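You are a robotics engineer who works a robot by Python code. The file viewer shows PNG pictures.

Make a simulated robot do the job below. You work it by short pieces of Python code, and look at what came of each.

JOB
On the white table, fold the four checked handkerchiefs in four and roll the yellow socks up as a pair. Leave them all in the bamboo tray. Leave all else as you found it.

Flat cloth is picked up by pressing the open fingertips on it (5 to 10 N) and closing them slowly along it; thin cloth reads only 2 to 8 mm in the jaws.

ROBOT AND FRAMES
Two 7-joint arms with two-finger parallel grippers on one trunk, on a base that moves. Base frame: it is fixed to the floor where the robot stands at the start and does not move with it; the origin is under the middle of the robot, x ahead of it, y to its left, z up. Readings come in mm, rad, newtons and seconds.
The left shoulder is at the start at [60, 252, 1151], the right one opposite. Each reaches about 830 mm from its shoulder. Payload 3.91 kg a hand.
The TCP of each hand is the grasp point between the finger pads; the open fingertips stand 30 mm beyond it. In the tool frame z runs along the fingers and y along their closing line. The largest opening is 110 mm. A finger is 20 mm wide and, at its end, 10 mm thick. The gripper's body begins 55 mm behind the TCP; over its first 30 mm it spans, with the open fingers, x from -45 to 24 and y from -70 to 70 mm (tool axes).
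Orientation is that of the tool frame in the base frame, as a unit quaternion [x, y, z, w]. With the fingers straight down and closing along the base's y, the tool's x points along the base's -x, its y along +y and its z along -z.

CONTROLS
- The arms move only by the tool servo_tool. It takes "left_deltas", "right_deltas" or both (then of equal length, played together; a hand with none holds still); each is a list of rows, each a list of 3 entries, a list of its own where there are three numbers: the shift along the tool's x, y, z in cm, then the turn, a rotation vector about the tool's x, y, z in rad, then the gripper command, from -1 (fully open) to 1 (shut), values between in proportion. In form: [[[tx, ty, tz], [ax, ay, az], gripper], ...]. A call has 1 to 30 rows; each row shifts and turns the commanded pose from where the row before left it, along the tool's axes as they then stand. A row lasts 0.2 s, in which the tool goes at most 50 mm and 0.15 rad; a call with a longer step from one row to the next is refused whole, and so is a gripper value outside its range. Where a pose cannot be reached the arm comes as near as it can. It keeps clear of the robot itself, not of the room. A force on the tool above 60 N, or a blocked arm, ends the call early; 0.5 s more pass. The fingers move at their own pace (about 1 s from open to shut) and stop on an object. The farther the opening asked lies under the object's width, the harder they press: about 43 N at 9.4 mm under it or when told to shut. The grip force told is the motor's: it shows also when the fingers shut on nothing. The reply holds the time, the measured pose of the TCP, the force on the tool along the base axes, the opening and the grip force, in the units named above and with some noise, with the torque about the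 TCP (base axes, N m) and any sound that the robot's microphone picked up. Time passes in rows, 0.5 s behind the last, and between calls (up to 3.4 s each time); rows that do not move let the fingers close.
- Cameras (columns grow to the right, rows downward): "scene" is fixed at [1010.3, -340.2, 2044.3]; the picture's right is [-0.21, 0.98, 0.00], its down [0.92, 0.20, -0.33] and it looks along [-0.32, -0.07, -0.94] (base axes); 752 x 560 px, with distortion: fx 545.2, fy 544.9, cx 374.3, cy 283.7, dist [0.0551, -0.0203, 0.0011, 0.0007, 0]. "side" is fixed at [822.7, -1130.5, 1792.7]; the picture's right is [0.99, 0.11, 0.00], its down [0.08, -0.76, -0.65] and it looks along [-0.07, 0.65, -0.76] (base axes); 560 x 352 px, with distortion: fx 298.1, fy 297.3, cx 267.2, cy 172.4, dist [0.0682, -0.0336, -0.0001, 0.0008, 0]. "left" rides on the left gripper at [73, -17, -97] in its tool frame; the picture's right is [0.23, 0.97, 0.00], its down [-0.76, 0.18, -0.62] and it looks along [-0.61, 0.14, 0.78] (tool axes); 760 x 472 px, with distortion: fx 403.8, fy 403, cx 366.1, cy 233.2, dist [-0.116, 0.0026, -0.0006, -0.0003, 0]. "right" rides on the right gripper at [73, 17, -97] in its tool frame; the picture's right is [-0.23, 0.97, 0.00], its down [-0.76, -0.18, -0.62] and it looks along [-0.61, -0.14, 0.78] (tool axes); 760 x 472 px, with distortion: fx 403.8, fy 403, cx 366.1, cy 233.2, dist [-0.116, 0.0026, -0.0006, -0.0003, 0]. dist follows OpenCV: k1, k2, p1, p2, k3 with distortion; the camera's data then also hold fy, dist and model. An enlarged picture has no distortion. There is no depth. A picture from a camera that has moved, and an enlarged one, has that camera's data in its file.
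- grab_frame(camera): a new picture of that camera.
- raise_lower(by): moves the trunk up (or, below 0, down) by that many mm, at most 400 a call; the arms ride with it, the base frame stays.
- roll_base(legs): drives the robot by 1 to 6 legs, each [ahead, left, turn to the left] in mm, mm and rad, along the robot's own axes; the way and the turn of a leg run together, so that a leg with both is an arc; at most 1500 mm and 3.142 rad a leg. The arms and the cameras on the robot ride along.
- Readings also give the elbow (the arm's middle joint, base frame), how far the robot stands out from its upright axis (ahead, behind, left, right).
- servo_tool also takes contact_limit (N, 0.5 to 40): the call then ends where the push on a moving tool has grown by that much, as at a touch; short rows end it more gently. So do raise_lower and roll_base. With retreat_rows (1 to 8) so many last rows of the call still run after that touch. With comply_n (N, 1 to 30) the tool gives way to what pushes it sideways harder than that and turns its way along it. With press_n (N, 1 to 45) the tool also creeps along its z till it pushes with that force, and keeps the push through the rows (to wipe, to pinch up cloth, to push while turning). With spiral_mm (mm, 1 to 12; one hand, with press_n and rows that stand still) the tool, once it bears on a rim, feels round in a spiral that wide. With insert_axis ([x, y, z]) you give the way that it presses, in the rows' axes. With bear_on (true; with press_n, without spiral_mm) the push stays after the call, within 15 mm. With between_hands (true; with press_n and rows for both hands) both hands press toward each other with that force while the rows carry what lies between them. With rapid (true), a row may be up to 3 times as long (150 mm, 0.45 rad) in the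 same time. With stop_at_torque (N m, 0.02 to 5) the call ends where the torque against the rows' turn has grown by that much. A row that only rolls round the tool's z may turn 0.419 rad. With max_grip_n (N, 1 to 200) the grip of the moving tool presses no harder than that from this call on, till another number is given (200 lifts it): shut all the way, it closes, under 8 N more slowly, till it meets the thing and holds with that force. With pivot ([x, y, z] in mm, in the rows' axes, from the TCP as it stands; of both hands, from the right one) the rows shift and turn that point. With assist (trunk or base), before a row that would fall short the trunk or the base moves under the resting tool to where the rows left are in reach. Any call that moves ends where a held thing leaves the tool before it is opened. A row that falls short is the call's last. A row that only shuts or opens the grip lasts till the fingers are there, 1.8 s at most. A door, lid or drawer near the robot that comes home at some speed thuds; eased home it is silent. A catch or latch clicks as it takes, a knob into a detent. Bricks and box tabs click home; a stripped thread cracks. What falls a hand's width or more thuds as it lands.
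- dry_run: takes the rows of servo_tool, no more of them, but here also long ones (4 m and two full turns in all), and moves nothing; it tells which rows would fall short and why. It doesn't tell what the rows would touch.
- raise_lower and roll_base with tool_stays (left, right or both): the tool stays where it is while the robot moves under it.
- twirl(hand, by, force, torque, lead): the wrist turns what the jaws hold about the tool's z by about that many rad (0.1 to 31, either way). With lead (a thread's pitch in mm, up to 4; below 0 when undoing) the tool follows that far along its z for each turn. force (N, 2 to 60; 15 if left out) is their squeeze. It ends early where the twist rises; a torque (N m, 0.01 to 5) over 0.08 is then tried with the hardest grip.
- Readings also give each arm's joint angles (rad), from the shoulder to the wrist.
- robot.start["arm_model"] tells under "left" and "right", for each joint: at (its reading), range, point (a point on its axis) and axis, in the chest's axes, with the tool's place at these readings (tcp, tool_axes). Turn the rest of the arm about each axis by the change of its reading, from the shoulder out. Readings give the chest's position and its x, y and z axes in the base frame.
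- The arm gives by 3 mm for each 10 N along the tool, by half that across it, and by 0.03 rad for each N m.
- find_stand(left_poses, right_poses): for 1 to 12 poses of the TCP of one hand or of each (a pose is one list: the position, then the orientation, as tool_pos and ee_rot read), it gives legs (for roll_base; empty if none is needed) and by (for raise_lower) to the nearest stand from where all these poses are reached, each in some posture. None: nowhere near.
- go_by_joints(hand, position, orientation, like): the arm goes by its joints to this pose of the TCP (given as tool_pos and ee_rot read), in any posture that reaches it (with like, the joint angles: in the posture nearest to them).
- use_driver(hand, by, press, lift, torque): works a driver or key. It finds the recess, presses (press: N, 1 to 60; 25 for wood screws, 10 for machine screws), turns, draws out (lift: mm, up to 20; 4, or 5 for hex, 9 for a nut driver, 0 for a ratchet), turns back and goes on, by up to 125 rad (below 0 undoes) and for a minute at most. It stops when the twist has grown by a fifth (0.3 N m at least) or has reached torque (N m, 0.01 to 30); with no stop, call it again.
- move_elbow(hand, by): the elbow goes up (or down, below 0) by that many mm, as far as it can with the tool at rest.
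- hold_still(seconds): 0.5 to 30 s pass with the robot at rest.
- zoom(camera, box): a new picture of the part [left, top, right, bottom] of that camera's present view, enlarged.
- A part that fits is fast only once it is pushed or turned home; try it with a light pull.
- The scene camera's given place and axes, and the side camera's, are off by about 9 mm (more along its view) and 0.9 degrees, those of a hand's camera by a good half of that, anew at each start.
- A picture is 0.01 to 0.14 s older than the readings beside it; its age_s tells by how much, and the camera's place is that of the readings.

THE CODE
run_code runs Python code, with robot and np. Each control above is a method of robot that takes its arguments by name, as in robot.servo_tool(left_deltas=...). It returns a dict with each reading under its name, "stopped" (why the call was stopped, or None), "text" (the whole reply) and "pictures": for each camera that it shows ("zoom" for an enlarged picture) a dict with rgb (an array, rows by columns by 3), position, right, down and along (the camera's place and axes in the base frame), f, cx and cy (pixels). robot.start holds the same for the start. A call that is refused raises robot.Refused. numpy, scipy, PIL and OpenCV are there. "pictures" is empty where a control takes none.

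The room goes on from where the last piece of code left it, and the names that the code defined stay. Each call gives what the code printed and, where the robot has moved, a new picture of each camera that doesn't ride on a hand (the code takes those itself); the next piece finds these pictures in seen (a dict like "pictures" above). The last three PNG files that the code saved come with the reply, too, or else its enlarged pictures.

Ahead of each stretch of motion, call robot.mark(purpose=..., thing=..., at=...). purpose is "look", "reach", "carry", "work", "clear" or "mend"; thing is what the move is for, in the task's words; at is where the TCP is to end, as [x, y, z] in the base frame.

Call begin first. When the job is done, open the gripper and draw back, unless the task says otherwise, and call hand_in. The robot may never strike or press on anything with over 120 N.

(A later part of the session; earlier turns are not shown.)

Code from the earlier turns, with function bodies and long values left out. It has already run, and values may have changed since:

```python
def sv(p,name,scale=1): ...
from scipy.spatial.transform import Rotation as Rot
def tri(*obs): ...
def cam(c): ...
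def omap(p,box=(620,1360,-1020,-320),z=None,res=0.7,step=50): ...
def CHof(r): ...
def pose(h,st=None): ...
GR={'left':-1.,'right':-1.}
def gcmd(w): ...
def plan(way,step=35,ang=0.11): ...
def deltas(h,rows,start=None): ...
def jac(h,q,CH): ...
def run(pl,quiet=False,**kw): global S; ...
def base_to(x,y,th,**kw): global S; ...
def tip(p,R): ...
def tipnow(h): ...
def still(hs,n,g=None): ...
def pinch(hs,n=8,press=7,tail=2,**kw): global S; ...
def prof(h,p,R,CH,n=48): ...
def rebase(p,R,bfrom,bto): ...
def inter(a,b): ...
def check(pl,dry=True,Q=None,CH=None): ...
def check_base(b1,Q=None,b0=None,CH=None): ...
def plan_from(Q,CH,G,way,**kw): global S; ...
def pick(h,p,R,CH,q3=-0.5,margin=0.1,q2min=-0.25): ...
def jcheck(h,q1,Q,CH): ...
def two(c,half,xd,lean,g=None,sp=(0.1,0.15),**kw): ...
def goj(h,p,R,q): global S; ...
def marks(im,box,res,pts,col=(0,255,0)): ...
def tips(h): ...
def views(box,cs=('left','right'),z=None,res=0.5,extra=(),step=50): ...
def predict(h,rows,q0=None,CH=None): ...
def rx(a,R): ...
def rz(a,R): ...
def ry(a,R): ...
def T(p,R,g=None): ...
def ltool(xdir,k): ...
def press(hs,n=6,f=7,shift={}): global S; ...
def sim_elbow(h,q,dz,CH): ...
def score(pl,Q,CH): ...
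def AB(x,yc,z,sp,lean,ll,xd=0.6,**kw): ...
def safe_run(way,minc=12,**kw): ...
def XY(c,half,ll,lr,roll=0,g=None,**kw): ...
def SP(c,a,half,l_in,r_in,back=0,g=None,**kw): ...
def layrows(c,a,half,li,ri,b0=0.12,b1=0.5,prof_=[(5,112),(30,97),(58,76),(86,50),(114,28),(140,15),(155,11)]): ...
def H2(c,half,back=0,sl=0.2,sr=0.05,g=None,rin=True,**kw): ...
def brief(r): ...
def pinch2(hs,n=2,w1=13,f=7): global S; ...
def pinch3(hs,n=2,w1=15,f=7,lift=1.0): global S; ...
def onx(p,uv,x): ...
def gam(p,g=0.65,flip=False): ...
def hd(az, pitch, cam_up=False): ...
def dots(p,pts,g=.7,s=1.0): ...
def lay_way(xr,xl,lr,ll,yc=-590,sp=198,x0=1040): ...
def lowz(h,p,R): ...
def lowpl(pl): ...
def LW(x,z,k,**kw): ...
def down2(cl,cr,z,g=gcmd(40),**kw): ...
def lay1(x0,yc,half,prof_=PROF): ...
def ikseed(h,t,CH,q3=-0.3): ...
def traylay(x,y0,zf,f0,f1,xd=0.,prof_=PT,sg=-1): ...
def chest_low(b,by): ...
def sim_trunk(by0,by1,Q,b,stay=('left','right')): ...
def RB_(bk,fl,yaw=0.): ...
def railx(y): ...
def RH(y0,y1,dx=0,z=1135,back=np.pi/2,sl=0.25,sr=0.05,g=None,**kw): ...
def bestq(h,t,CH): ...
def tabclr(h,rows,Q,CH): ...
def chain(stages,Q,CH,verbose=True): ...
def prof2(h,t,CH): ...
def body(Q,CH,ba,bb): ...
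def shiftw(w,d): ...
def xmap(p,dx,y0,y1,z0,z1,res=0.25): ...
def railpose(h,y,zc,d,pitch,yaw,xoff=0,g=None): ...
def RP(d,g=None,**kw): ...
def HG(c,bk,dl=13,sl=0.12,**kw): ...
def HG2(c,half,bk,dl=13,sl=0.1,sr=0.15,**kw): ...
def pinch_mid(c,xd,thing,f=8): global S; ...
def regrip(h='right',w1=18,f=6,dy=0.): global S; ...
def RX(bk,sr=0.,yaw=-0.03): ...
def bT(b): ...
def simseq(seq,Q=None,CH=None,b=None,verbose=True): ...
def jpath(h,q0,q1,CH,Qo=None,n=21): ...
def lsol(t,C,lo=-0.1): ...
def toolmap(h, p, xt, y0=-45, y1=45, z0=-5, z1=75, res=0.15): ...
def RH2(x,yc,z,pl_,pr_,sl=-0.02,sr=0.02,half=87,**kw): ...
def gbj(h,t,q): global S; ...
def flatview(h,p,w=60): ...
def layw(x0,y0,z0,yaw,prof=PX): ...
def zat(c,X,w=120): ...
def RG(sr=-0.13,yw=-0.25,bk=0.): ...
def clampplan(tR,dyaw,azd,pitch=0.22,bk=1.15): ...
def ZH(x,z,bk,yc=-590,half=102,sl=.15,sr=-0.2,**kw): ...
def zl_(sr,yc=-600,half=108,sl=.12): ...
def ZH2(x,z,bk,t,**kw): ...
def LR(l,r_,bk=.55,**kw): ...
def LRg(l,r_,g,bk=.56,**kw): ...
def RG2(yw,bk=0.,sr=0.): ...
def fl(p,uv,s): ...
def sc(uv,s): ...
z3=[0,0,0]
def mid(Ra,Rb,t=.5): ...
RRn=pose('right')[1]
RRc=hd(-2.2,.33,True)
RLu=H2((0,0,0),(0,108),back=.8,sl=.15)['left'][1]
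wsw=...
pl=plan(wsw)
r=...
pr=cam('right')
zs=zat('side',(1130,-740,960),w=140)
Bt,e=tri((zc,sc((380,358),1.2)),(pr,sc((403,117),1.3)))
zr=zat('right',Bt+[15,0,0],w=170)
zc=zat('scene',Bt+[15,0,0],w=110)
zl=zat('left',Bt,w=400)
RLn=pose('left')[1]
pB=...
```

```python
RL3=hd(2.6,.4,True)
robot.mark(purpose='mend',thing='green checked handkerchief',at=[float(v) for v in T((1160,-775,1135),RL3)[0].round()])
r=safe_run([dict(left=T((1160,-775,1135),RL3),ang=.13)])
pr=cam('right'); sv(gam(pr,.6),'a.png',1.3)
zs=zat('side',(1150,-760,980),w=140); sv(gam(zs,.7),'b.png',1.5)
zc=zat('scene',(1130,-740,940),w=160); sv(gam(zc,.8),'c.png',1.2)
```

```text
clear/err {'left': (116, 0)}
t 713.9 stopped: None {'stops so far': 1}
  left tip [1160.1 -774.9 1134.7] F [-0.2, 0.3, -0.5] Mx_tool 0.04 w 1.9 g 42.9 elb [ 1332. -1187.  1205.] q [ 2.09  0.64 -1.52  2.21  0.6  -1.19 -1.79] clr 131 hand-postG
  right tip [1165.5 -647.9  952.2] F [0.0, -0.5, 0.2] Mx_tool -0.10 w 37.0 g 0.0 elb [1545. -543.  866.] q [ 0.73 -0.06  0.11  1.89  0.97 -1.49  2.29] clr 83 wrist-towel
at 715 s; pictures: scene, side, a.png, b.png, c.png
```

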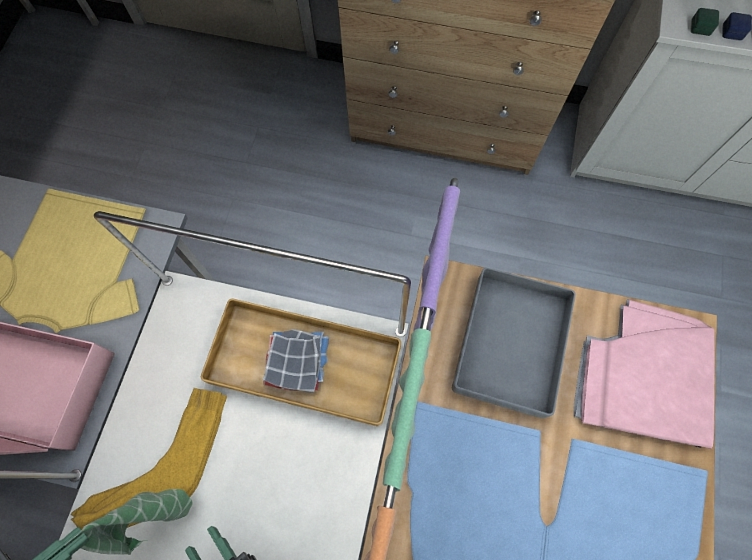

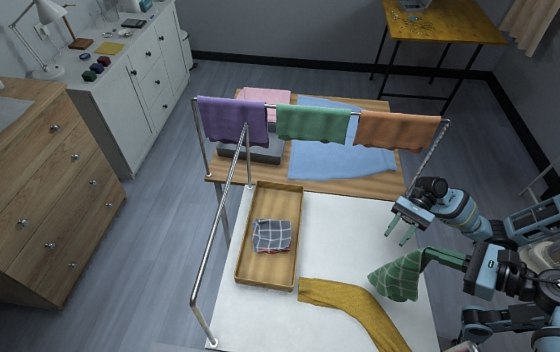

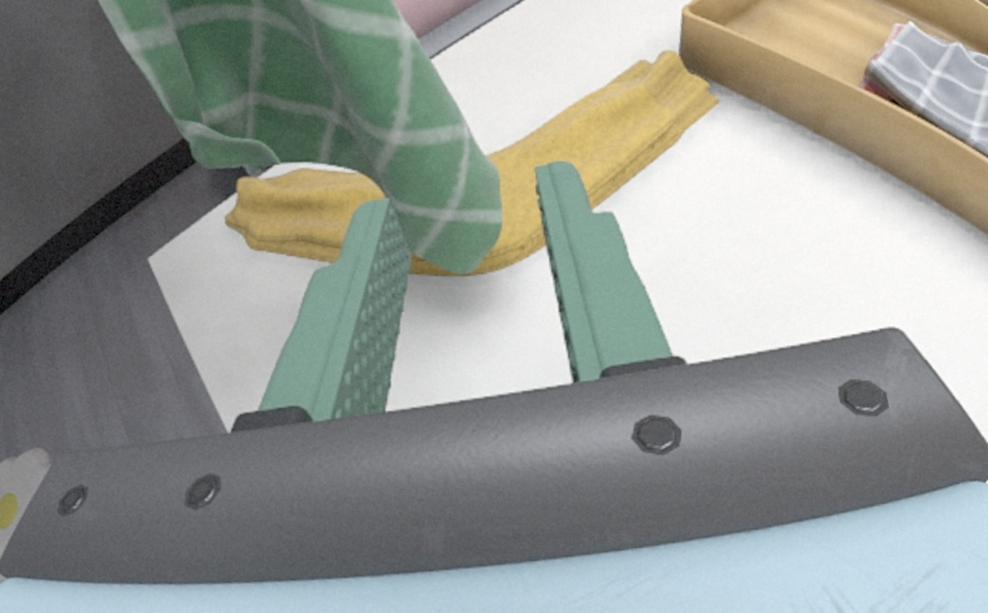

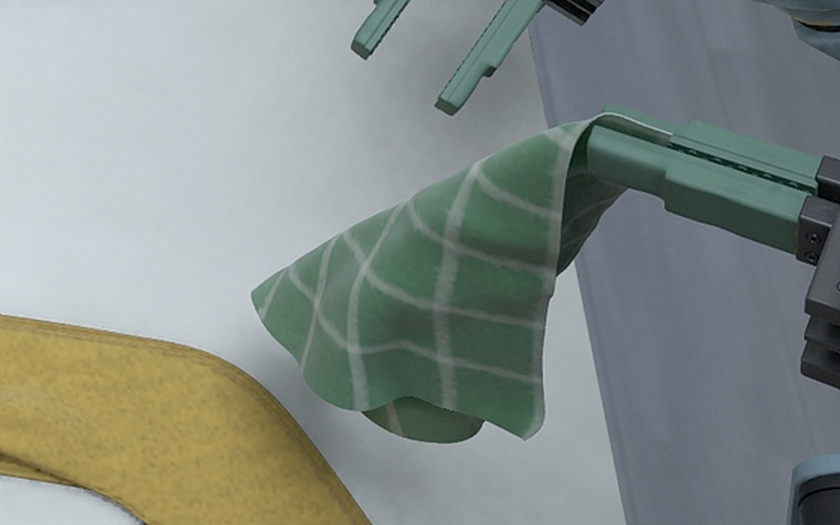

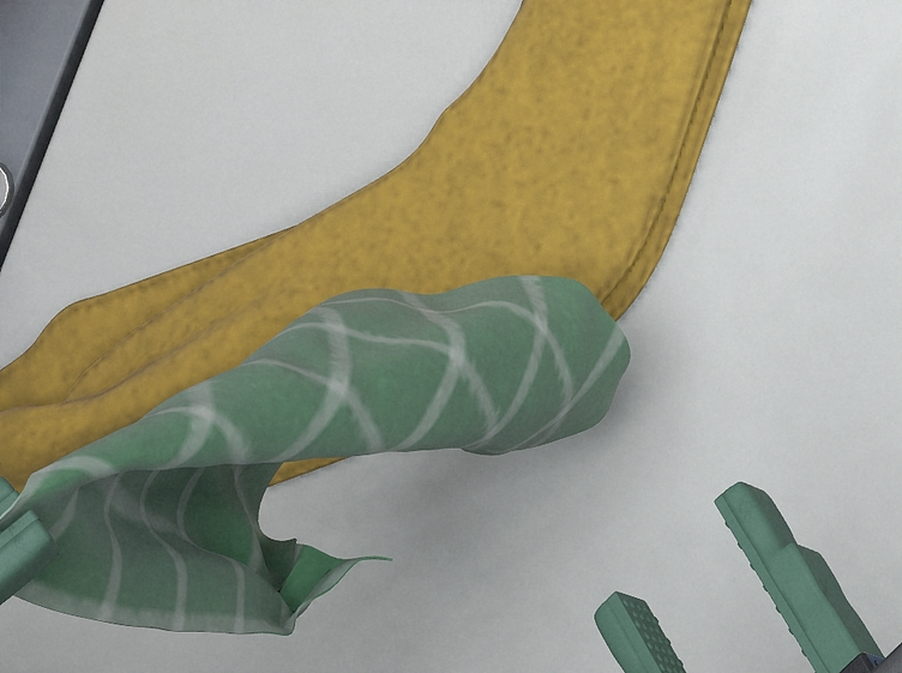

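```python
Bt,e=tri((zc,sc((391,559),1.2)),(pr,sc((280,163),1.3))); print(Bt.round(),e)
zr=zat('right',Bt+[8,-15,5],w=150); sv(gam(zr,.6),'a.png',1.3)
zc=zat('scene',Bt+[0,-20,0],w=100); sv(gam(zc,.7),'b.png',1.2)
```

```text
[1188. -743.  936.] [1.4, 1.4]
at 715 s; pictures: a.png, b.png
```

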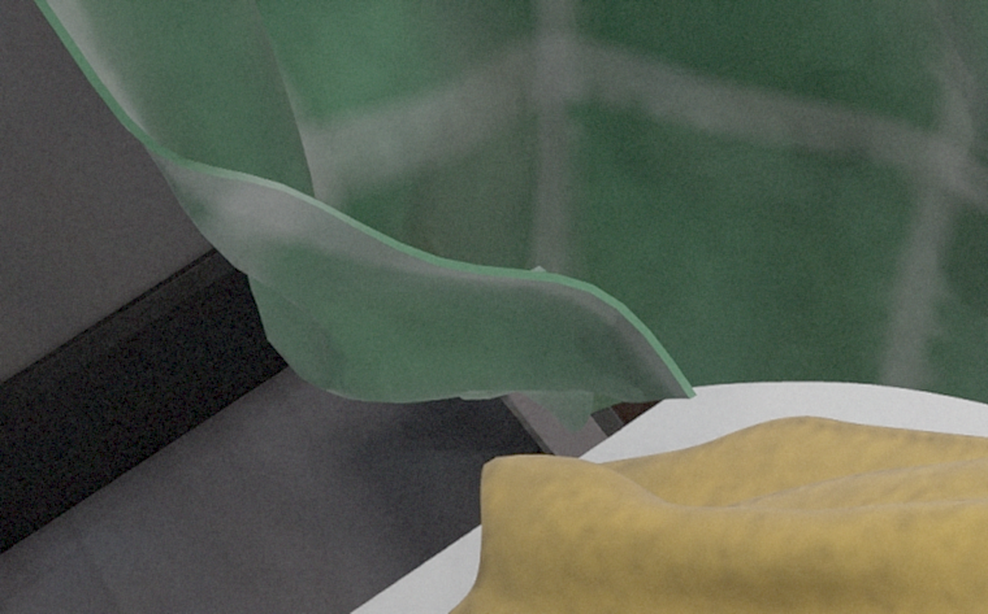

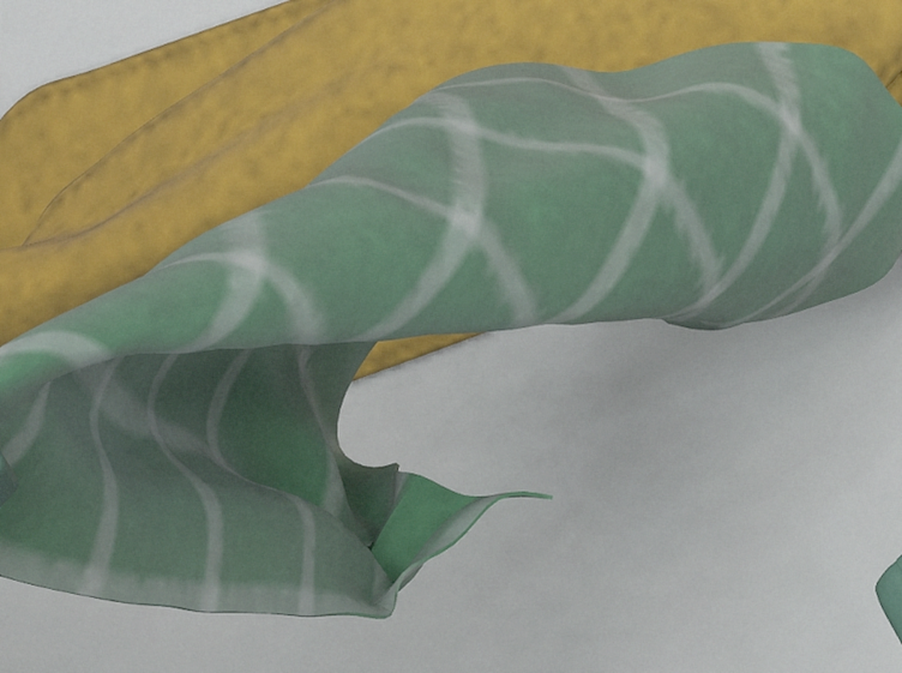

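```python
def match(pa,uva,pb,curve):
    best=None
    for i in range(len(curve)-1):
        for t_ in np.linspace(0,1,21):
            uv=np.array(curve[i])*(1-t_)+np.array(curve[i+1])*t_
            X,e=tri((pa,uva),(pb,uv))
            if best is None or e[0]<best[1]: best=(X,e[0],uv)
    return best
cr=[sc(u,1.3) for u in [(40,0),(100,85),(150,145),(200,167),(280,183),(350,220),(430,260),(540,273),(600,290),(650,335),(693,396)]]
for uv in [(551,497),(510,494),(485,512),(440,555),(400,592),(388,616)]:
    X,e,u=match(zc,sc(uv,1.2),zr,cr); print(uv,X.round(),e,(u*1.3).round())
cr2=[sc(u,1.3) for u in [(693,396),(620,402),(560,392),(470,395),(360,400),(300,375)]]
for uv in [(470,496),(440,484),(405,473)]:
    X,e,u=match(zc,sc(uv,1.2),zr,cr2); print('short',uv,X.round(),e,(u*1.3).round())
print(tri((zc,sc((398,464),1.2)),(zr,sc((580,430),1.3))))
```

```text
(551, 497) [1188. -743.  935.] 1.0 [693. 396.]
(510, 494) [1188. -751.  935.] 0.0 [663. 353.]
(485, 512) [1191. -751.  945.] 0.0 [576. 283.]
(440, 555) [1199. -755.  951.] 0.0 [430. 260.]
(400, 592) [1205. -756.  963.] 0.0 [272. 181.]
(388, 616) [1208. -755.  968.] 0.0 [192. 164.]
short (470, 496) [1192. -763.  925.] 0.0 [635. 401.]
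short (440, 484) [1192. -772.  919.] 0.0 [627. 401.]
short (405, 473) [1192. -782.  914.] 0.0 [614. 401.]
(array([1193.87, -786.13,  909.36]), [2.5, 2.5])
at 715 s; pictures: none, as the robot has not moved
```

```python
Bt=np.array([1188,-743,935.]); n_=np.array([.86,.31,-.41])
for az,pt,ro in [(-1.85,.5,-.45),(-1.95,.5,-.45)]:
    R_=hd(az,pt,True)@Rot.from_rotvec([0,0,ro]).as_matrix()
    print(az,'y.n',R_[:,1]@n_,'z.n',R_[:,2]@n_, R_.round(2).tolist())
    P_=np.array([[1188,-743,935],[1191,-751,945],[1199,-755,951],[1205,-756,963],[1192,-763,925],[1192,-782,914]])
    print((P_-Bt)@R_)
    tg=Bt+R_@np.array([9,-5,25]); pre_=tg-58*R_[:,2]
    Q1,_,_=simseq([('pre',[dict(right=T(pre_,R_))]),('in',[dict(right=T(tg,R_))])])
```

```text
-1.85 y.n -0.9355392759882453 z.n -0.27294476688061015 [[0.3, -0.92, -0.24], [-0.53, 0.05, -0.84], [0.79, 0.38, -0.48]]
[[  0.     0.     0.  ]
 [ 13.08   0.67   1.23]
 [ 22.35  -4.62  -0.21]
 [ 34.16  -5.62  -6.57]
 [  3.99  -8.46  20.7 ]
 [  5.46 -13.57  42.  ]]
pre      | r clr 88 wrist-towel tab 136 err 0 q6min -1.65 q4 1.83-1.89 end q3 -0.13 q5 1.08 q7 1.90 | apart 106 n 7
in       | r clr 138 fore-postW tab 119 err 0 q6min -1.59 q4 1.73-1.79 end q3 -0.21 q5 0.99 q7 1.85 | apart 90 n 2
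-1.95 y.n -0.898985501033518 z.n -0.33554282002632563 [[0.24, -0.91, -0.32], [-0.56, 0.14, -0.82], [0.79, 0.38, -0.48]]
[[  0.     0.     0.  ]
 [ 13.13  -0.04   0.75]
 [ 22.07  -5.62  -1.46]
 [ 33.59  -6.66  -8.35]
 [  4.32 -10.26  19.8 ]
 [  6.3  -17.12  40.56]]
pre      | r clr 90 wrist-towel tab 152 err 0 q6min -1.60 q4 1.90-1.92 end q3 -0.14 q5 1.00 q7 1.97 | apart 100 n 6
in       | r clr 149 fore-postW tab 154 err 0 q6min -1.55 q4 1.80-1.86 end q3 -0.22 q5 0.91 q7 1.92 | apart 85 n 2
at 715 s; pictures: none, as the robot has not moved
```

```python
R_=hd(-1.85,.5,True)@Rot.from_rotvec([0,0,-.45]).as_matrix()
tg=Bt+R_@np.array([11,-4,25]); pre_=tg-48*R_[:,2]
robot.mark(purpose='mend',thing='green checked handkerchief',at=[float(v) for v in T(tg,R_)[0].round()])
r=safe_run([dict(right=T(pre_,R_,gcmd(34)),step=22)])
zr=zat('right',Bt+[8,-15,5],w=260); sv(dots(zr,[Bt,tg],g=.6,s=1.3),'a.png')
zc=zat('scene',Bt+[0,-10,0],w=100); sv(gam(zc,.7),'b.png',1.2)
```

```text
clear/err {'right': (89, 0)}
t 716.9 stopped: None {'stops so far': 1}
  left tip [1160.  -775.  1134.8] F [-0.3, 0.3, -0.5] Mx_tool 0.03 w 1.9 g 43.1 elb [ 1332. -1187.  1205.] q [ 2.09  0.64 -1.52  2.2   0.6  -1.19 -1.79] clr 131 hand-postG
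  right tip [1201.2 -729.8  953.3] F [-0.2, 0.0, 0.5] Mx_tool 0.02 w 34.0 g 0.0 elb [1508. -522.  885.] q [ 0.86  0.02 -0.15  1.82  1.06 -1.63  1.9 ] clr 127 fore-postW
at 717 s; pictures: scene, side, a.png, b.png
```

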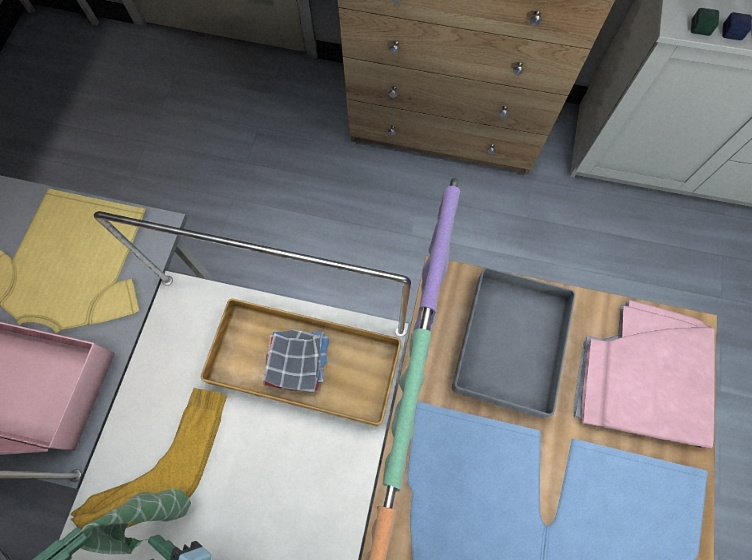

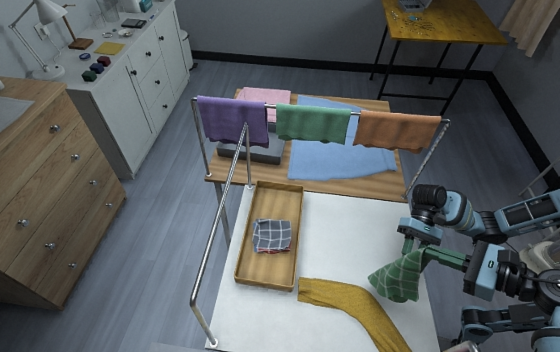

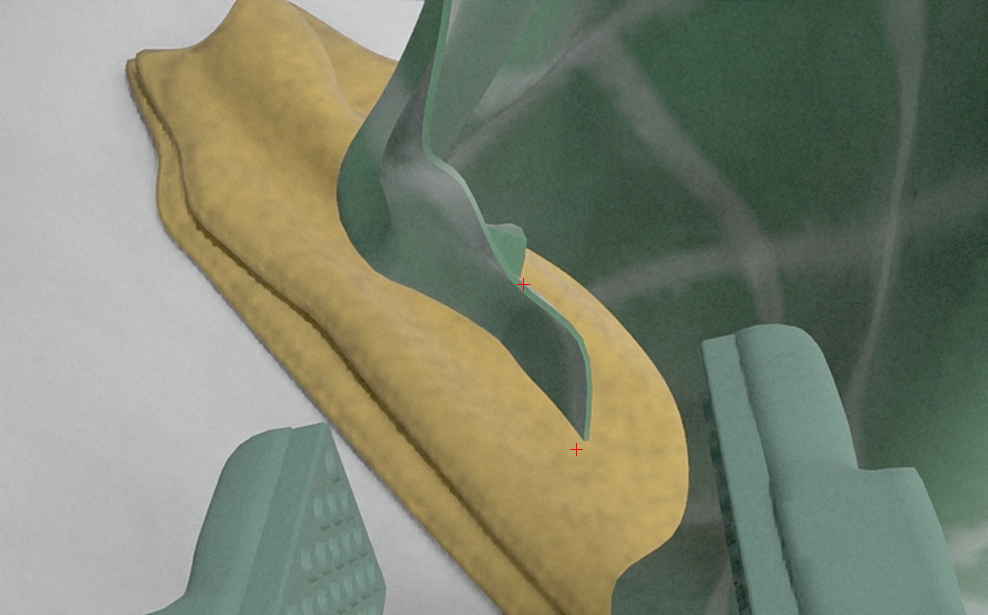

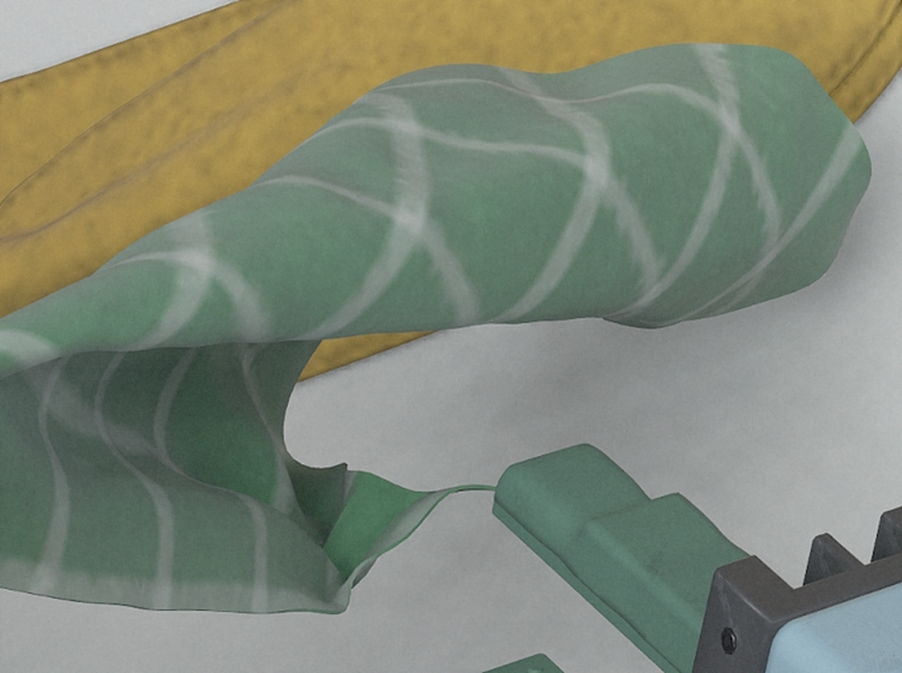

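```python
tg2=tg+R_@np.array([1,0,3])
r=safe_run([dict(right=T(tg2,R_),step=13),dict(right=(None,None,gcmd(14)),n=3)])
S=robot.servo_tool(right_deltas=[[z3,z3,1.]]*4,max_grip_n=200); GR['right']=1.; brief(S)
zr=zat('right',tipnow('right'),w=300); sv(gam(zr,.6),'a.png',1.3)
zc=zat('scene',Bt+[0,-10,0],w=100); sv(gam(zc,.7),'b.png',1.2)
```

```text
clear/err {'right': (135, 0)}
t 723.8 stopped: None {'stops so far': 1}
  left tip [1160.  -774.8 1134.8] F [-0.5, 0.3, -0.5] Mx_tool 0.02 w 1.9 g 43.3 elb [ 1332. -1187.  1205.] q [ 2.09  0.64 -1.52  2.2   0.6  -1.19 -1.79] clr 131 hand-postG
  right tip [1188.4 -773.7  930.2] F [0.1, 0.0, 0.2] Mx_tool -0.04 w 14.1 g 0.1 elb [1508. -546.  885.] q [ 0.85 -0.04 -0.23  1.73  0.98 -1.53  1.85] clr 160 fore-postW
t 725.4 stopped: None {'stops so far': 1}
  left tip [1160.  -774.9 1134.8] F [-0.4, 0.2, -0.4] Mx_tool 0.01 w 1.9 g 43.4 elb [ 1332. -1187.  1205.] q [ 2.09  0.64 -1.52  2.2   0.6  -1.19 -1.79] clr 131 hand-postG
  right tip [1188.4 -773.7  930.2] F [0.0, -0.1, 0.2] Mx_tool -0.03 w 1.5 g 43.0 elb [1508. -546.  885.] q [ 0.85 -0.04 -0.23  1.73  0.98 -1.53  1.85] clr 160 fore-postW
at 726 s; pictures: scene, side, a.png, b.png
```

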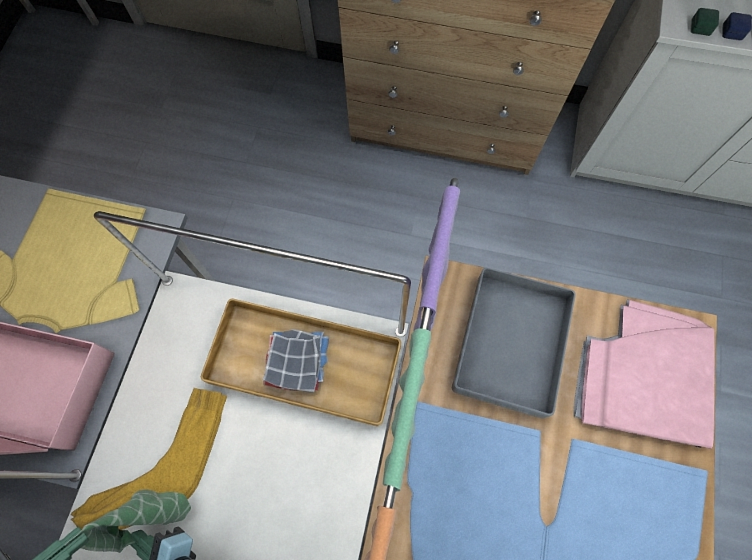

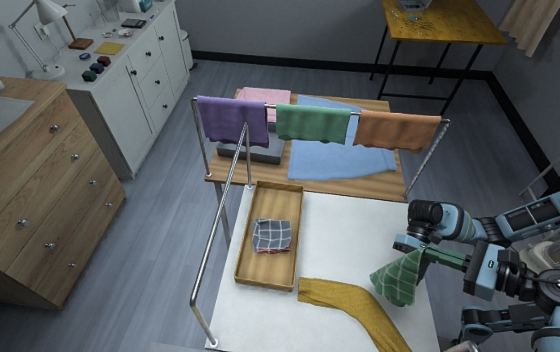

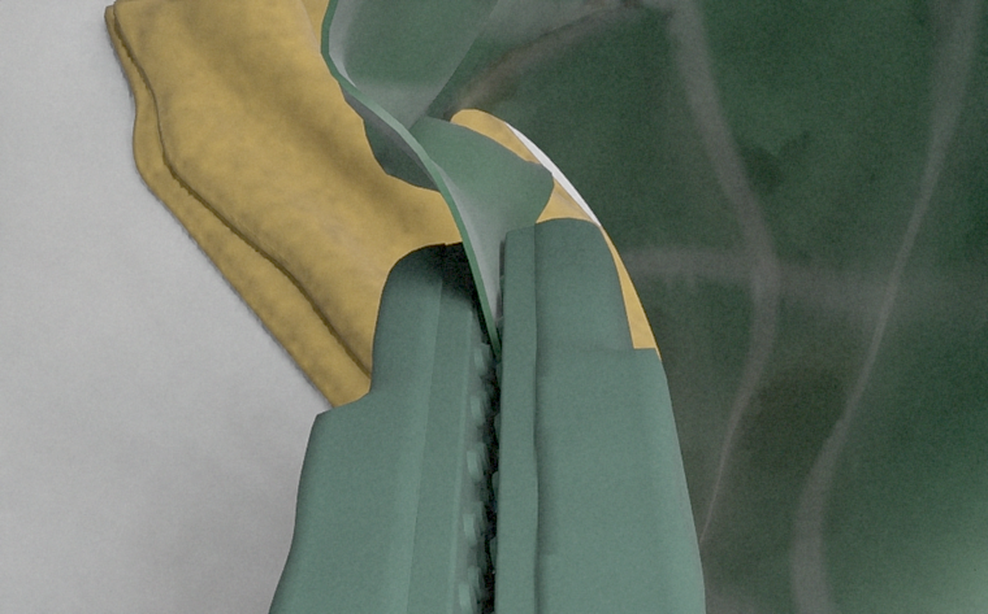

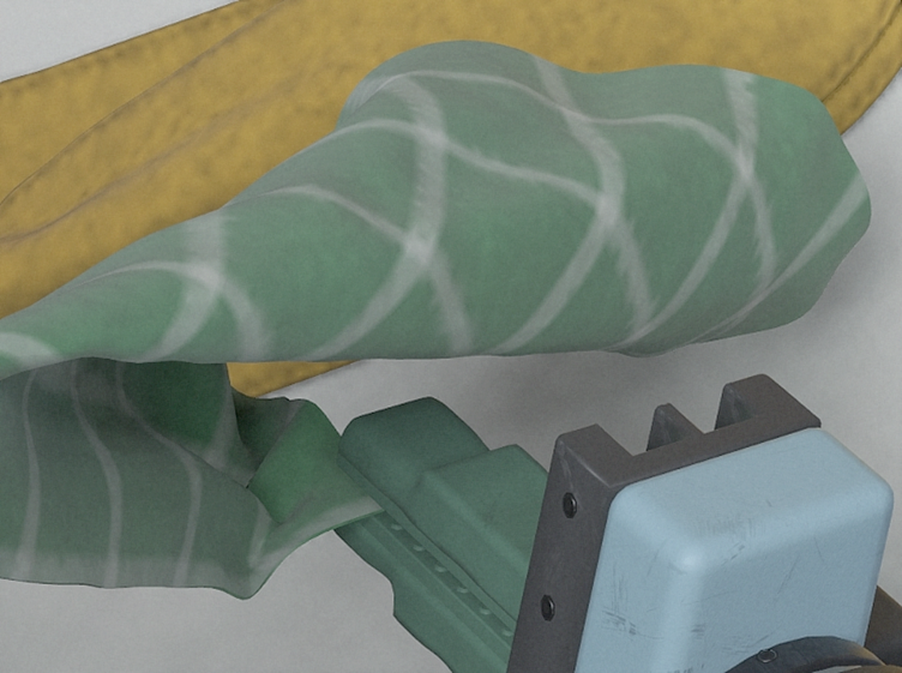

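```python
def show(w):
    for d in w:
        print({h:((d[h][0]+30*d[h][1][:,2]).round().tolist(),d[h][1][:,2].round(2).tolist()) for h in ['left','right'] if h in d and d[h][0] is not None and d[h][1] is not None},{k:v for k,v in d.items() if k not in('left','right')})
for nme in ['p1','p2','p3','p4']:
    if nme in globals():
        print(nme)
        try: show(globals()[nme])
        except Exception as e: print('   ',type(globals()[nme]),e)
```

```text
p1
{'left': ([1206.0, -714.0, 1010.0], [-0.82, 0.12, -0.56]), 'right': ([1206.0, -498.0, 1010.0], [-0.82, -0.08, -0.56])} {}
{'left': ([1188.0, -714.0, 993.0], [-0.78, 0.12, -0.62]), 'right': ([1188.0, -498.0, 993.0], [-0.78, -0.08, -0.62])} {'step': 18}
{'left': ([1140.0, -714.0, 958.0], [-0.7, 0.12, -0.71]), 'right': ([1140.0, -498.0, 958.0], [-0.7, -0.08, -0.71])} {'step': 22}
{'left': ([1072.0, -714.0, 910.0], [-0.58, 0.12, -0.81]), 'right': ([1072.0, -498.0, 910.0], [-0.58, -0.08, -0.81])} {'step': 22}
{'left': ([1000.0, -714.0, 864.0], [-0.48, 0.12, -0.87]), 'right': ([1000.0, -498.0, 864.0], [-0.48, -0.08, -0.87])} {'step': 22}
p2
{'left': ([1020.0, -713.0, 870.0], [-0.48, 0.12, -0.87]), 'right': ([1020.0, -496.0, 870.0], [-0.48, -0.08, -0.87])} {'step': 20}
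{'left': ([1057.0, -709.0, 868.0], [-0.48, 0.11, -0.87]), 'right': ([1055.0, -492.0, 868.0], [-0.48, -0.09, -0.87])} {'step': 20}
{'left': ([1093.0, -704.0, 850.0], [-0.5, 0.11, -0.86]), 'right': ([1089.0, -487.0, 850.0], [-0.49, -0.09, -0.87])} {'step': 20}
{'left': ([1120.0, -701.0, 823.0], [-0.51, 0.1, -0.85]), 'right': ([1114.0, -484.0, 823.0], [-0.51, -0.1, -0.85])} {'step': 18}
{'left': ([1132.0, -701.0, 805.0], [-0.52, 0.1, -0.85]), 'right': ([1126.0, -484.0, 805.0], [-0.52, -0.1, -0.85])} {'step': 12}
{'left': ([1136.0, -701.0, 795.0], [-0.52, 0.1, -0.85]), 'right': ([1130.0, -484.0, 795.0], [-0.52, -0.1, -0.85])} {'step': 8}
at 726 s; pictures: none, as the robot has not moved
```

```python
Z0=ZH(1200,252,.99,yc=-588,half=100,sl=.12,sr=-.08)
RLn=pose('left')[1]; RRn=pose('right')[1]
w=[dict(left=T((1178,-745,1103),mid(RLn,Z0['left'][1])),right=T((1195,-612,962),mid(RRn,Z0['right'][1]))),Z0]
pl=plan(w); check(pl)
print([round(float(np.linalg.norm(a[0]+30*a[1][:,2]-b_[0]-30*b_[1][:,2]))) for a,b_ in zip(pl['left'],pl['right'])])
```

```text
left 18 rows; min clear 128 elbow-postG @12; max err 0; end q [ 1.52  0.03 -1.24  1.94  0.14 -1.91 -0.23] elb [1331. -994. 1032.]
right 18 rows; min clear 86 hand-towel @17; max err 0; end q [ 0.81  0.44 -0.07  2.34  0.47 -1.63  1.88] elb [1548. -389.  904.]
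  arms apart 82 @2
dry: every row is in reach
[201, 196, 192, 189, 187, 187, 188, 191, 195, 189, 185, 183, 182, 182, 184, 188, 193, 200]
at 726 s; pictures: scene, side
```

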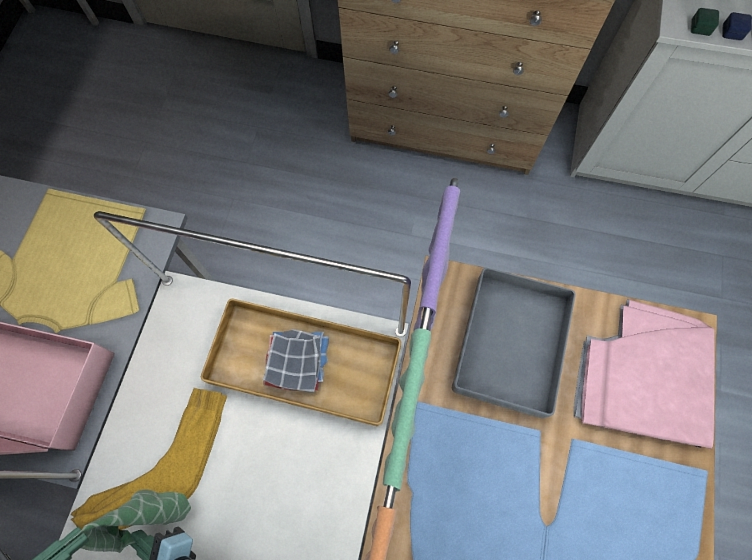

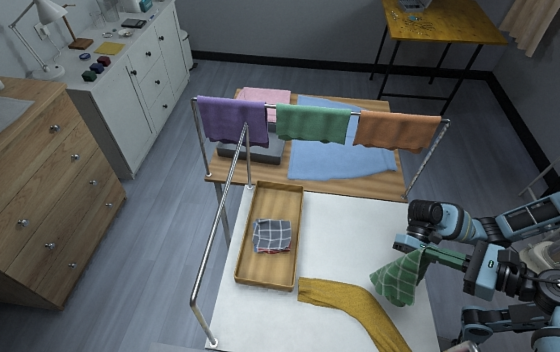

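```python
robot.mark(purpose='mend',thing='green checked handkerchief',at=[float(v) for v in Z0['right'][0].round()])
r=run(pl)
zs=zat('side',(1170,-590,920),w=150); sv(gam(zs,.7),'a.png',1.5)
pr=cam('right'); sv(gam(pr,.6),'b.png',1.3)
pl_=cam('left'); sv(gam(pl_,.6),'c.png',1.3)
```

```text
t 729.6 stopped: None {'stops so far': 1}
  left tip [1200.4 -687.9 1031.9] F [0.0, 0.0, -0.4] Mx_tool -0.03 w 1.9 g 42.5 elb [1331. -994. 1033.] q [ 1.52  0.03 -1.24  1.94  0.15 -1.91 -0.23] clr 144 elbow-postG
  right tip [1200.2 -486.8 1032. ] F [0.3, -0.5, 0.3] Mx_tool -0.02 w 1.5 g 43.4 elb [1549. -392.  903.] q [ 0.8   0.43 -0.07  2.34  0.46 -1.63  1.87] clr 86 hand-towel
at 731 s; pictures: scene, side, a.png, b.png, c.png
```

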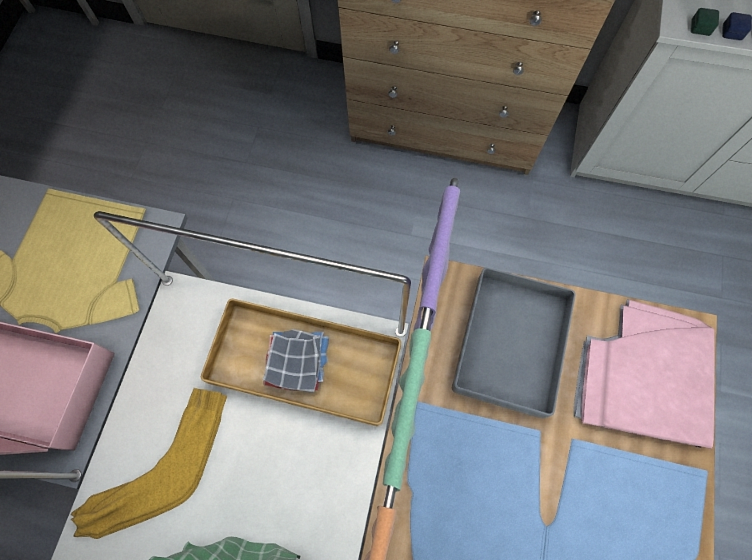

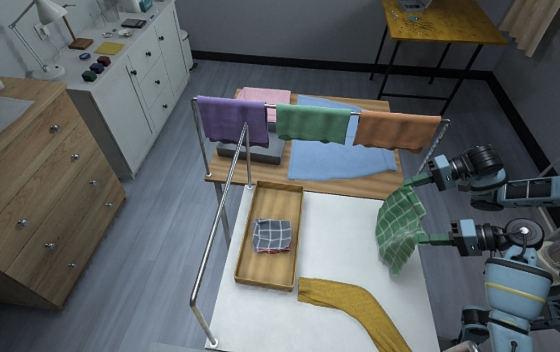

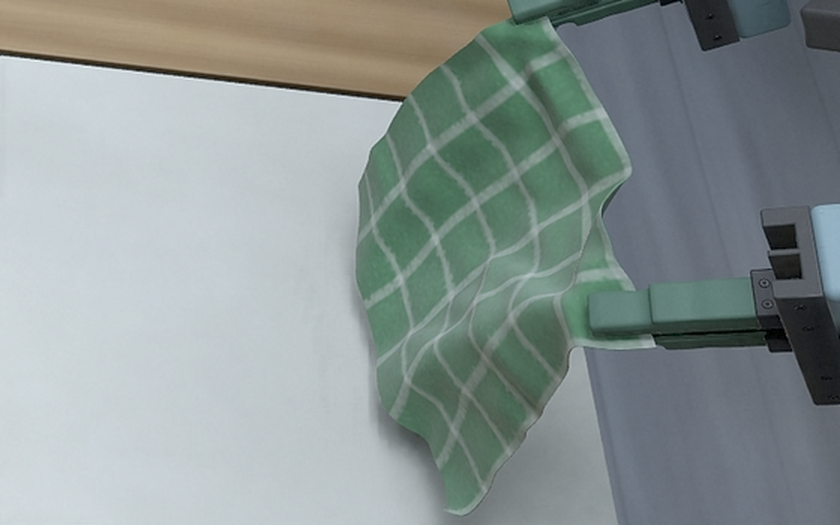

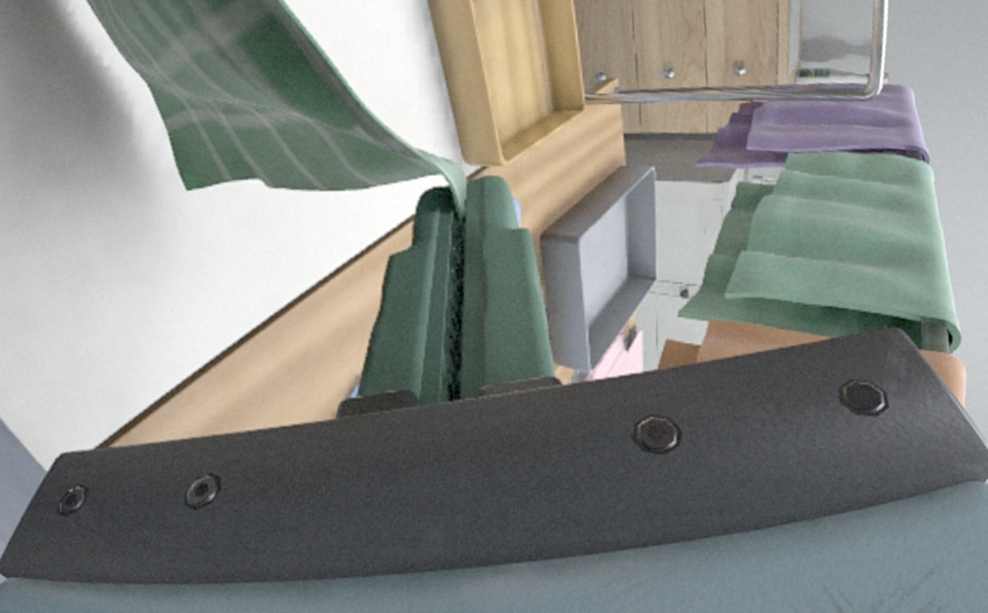

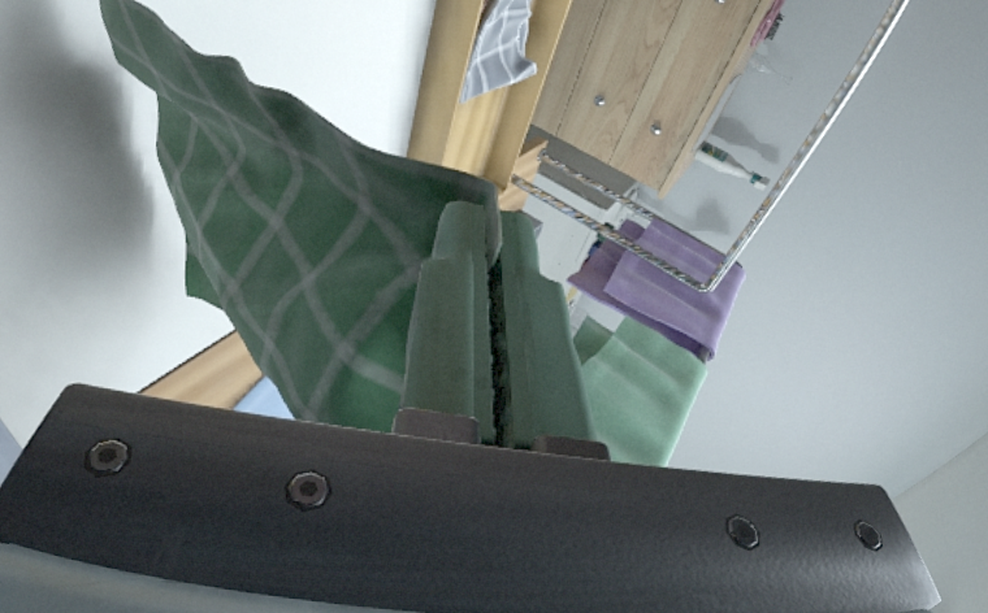

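```python
print('C',tri((pr,sc((186,190),1.3)),(pl_,sc((186,295),1.3))))
def ZP(x,z,bk,dl=(0,0,0),dr=(0,0,0),half=106,yc=-588,**kw): return LR((x+dl[0],yc-half+dl[1],z+dl[2]),(x+dr[0],yc+half+dr[1],z+dr[2]),bk=bk,**kw)
robot.mark(purpose='mend',thing='green checked handkerchief',at=[1230,-480,1027])
r=safe_run([ZP(1206,232,.97,dr=(0,0,3),dl=(0,0,-3),step=10)])
zs=zat('side',(1170,-590,900),w=170); sv(gam(zs,.7),'a.png',1.5)
pr=cam('right'); sv(gam(pr,.6),'b.png',1.3)
pl_=cam('left'); sv(gam(pl_,.6),'c.png',1.3)
```

```text
C (array([1172.57, -475.59,  798.94]), [0.1, 0.1])
clear/err {'left': (146, 0), 'right': (83, 0)}
t 731.9 stopped: None {'stops so far': 1}
  left tip [1205.6 -693.8 1009.1] F [-0.3, 0.3, -0.3] Mx_tool -0.02 w 1.9 g 42.8 elb [ 1336. -1004.  1019.] q [ 1.47  0.06 -1.26  1.96  0.13 -1.89 -0.2 ] clr 149 elbow-postG
  right tip [1205.9 -482.6 1014.8] F [0.2, -0.5, 0.2] Mx_tool -0.03 w 1.5 g 43.2 elb [1563. -390.  897.] q [ 0.75  0.43 -0.05  2.34  0.47 -1.61  1.85] clr 84 hand-towel
at 732 s; pictures: scene, side, a.png, b.png, c.png
```

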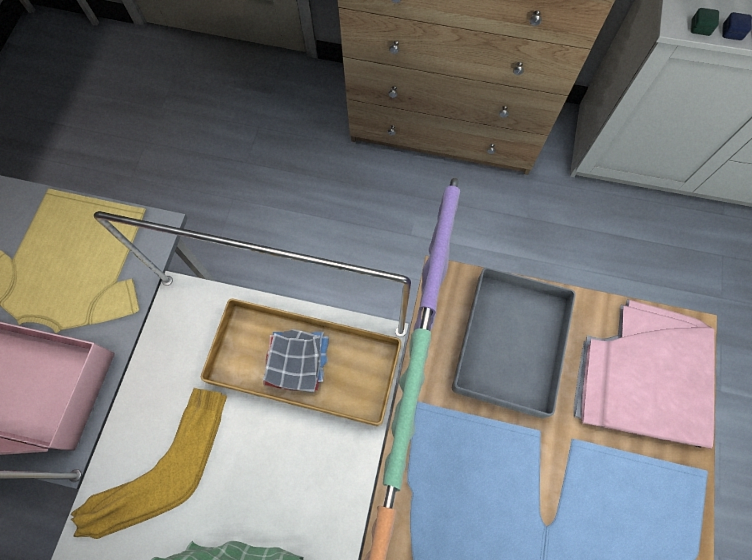

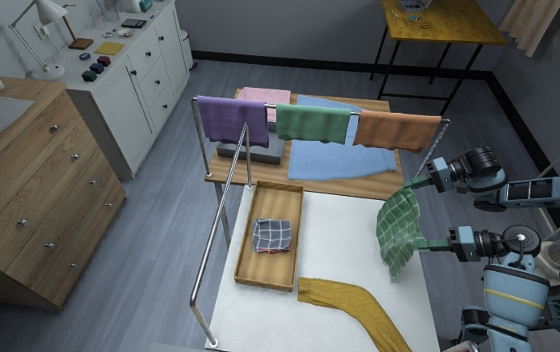

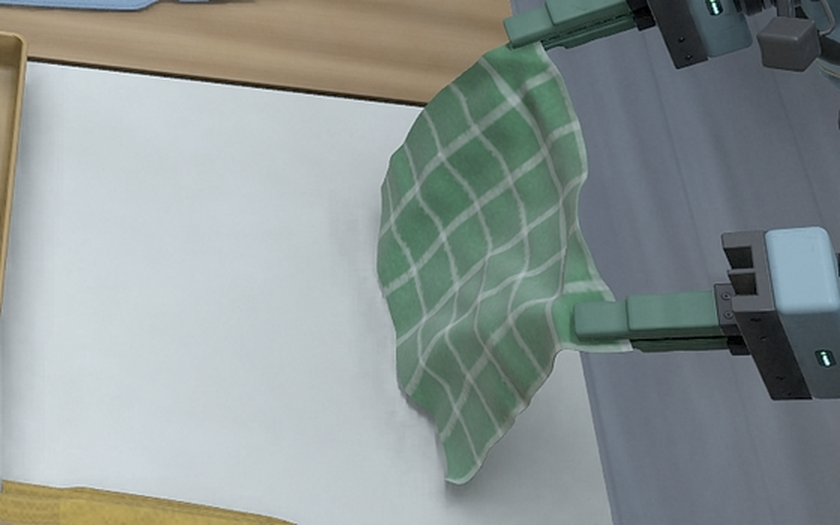

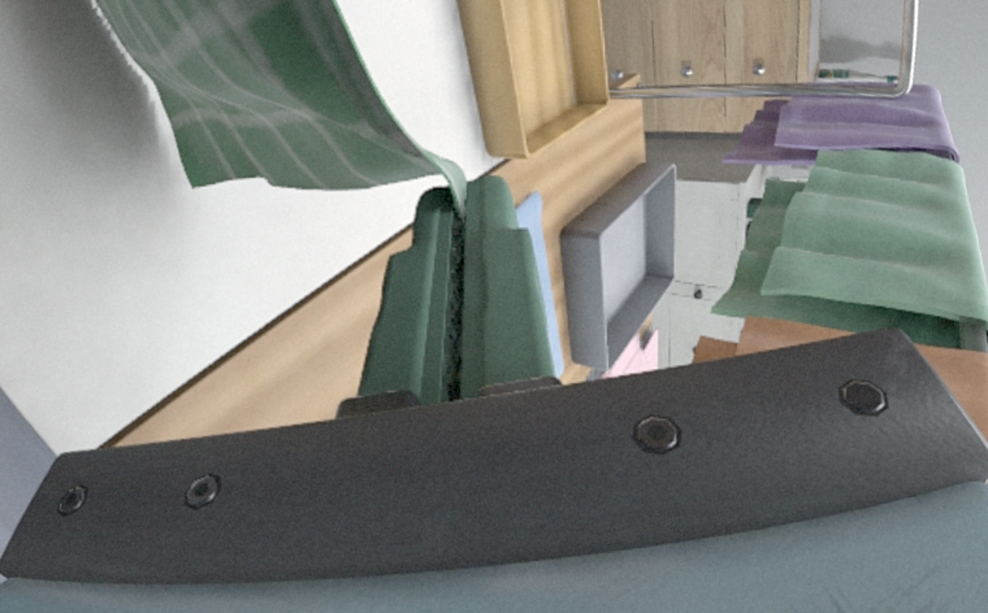

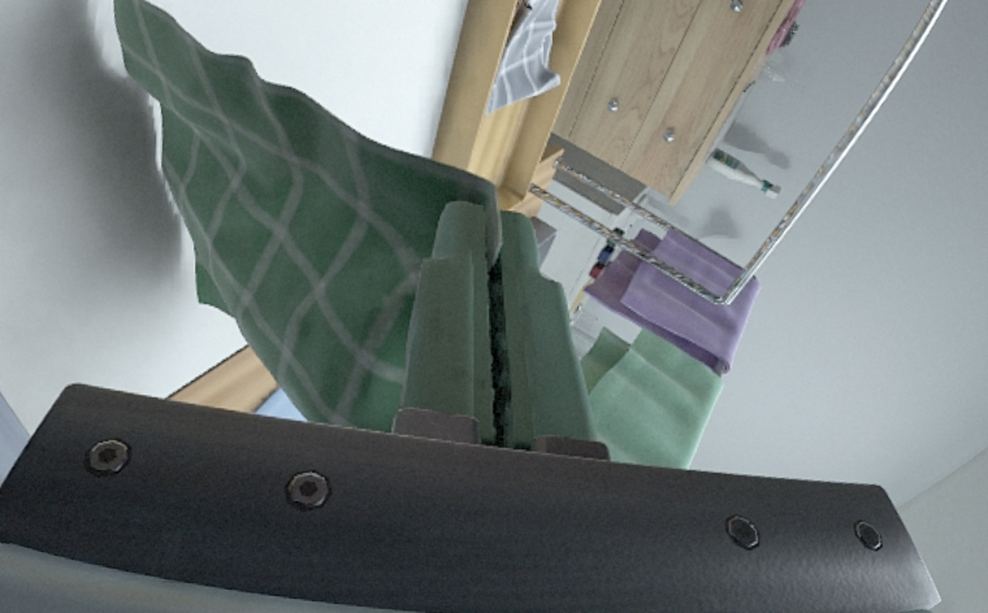

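```python
kw_=dict(dr=(0,0,3),dl=(0,0,-3),half=107)
w=[ZP(1188,215,.9,step=18,**kw_),ZP(1140,180,.78,step=22,**kw_),ZP(1072,132,.62,step=22,**kw_),ZP(1000,86,.5,step=22,**kw_)]
robot.mark(purpose='mend',thing='green checked handkerchief',at=[1014,-479,895])
pl=plan(w); check(pl)
r=safe_run(w)
zs=zat('side',(1080,-590,820),w=150); sv(gam(zs,.7),'a.png',1.5)
pr=cam('right'); pl_=cam('left')
box=(950,1230,-760,-430)
sv(np.hstack([omap(pl_,box,z=782,res=.6),omap(pr,box,z=782,res=.6)]),'b.png')
sv(omap(zs,box,z=782,res=.45),'c.png')
```

```text
left 13 rows; min clear 118 fore-postG @10; max err 0; end q [ 1.6  -0.19 -1.04  0.62  0.59 -1.16 -0.75] elb [1336. -925. 1068.]
right 13 rows; min clear 29 fore-towel @9; max err 0; end q [ 1.33  0.2  -0.32  1.    0.44 -1.36  1.61] elb [1407. -456.  998.]
  arms apart 104 @0
dry: every row is in reach
clear/err {'left': (118, 0), 'right': (29, 0)}
t 735.5 stopped: None {'stops so far': 1}
  left tip [1000.2 -696.   862.9] F [0.0, 0.0, -0.3] Mx_tool -0.07 w 1.9 g 42.5 elb [1336. -926. 1067.] q [ 1.6  -0.19 -1.03  0.63  0.58 -1.16 -0.74] clr 125 fore-postG
  right tip [1000.6 -482.7  868.8] F [0.5, -0.5, 0.4] Mx_tool -0.13 w 1.5 g 42.8 elb [1408. -458.  996.] q [ 1.33  0.2  -0.31  1.01  0.44 -1.36  1.61] clr 40 fore-towel
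at 736 s; pictures: scene, side, a.png, b.png, c.png
```

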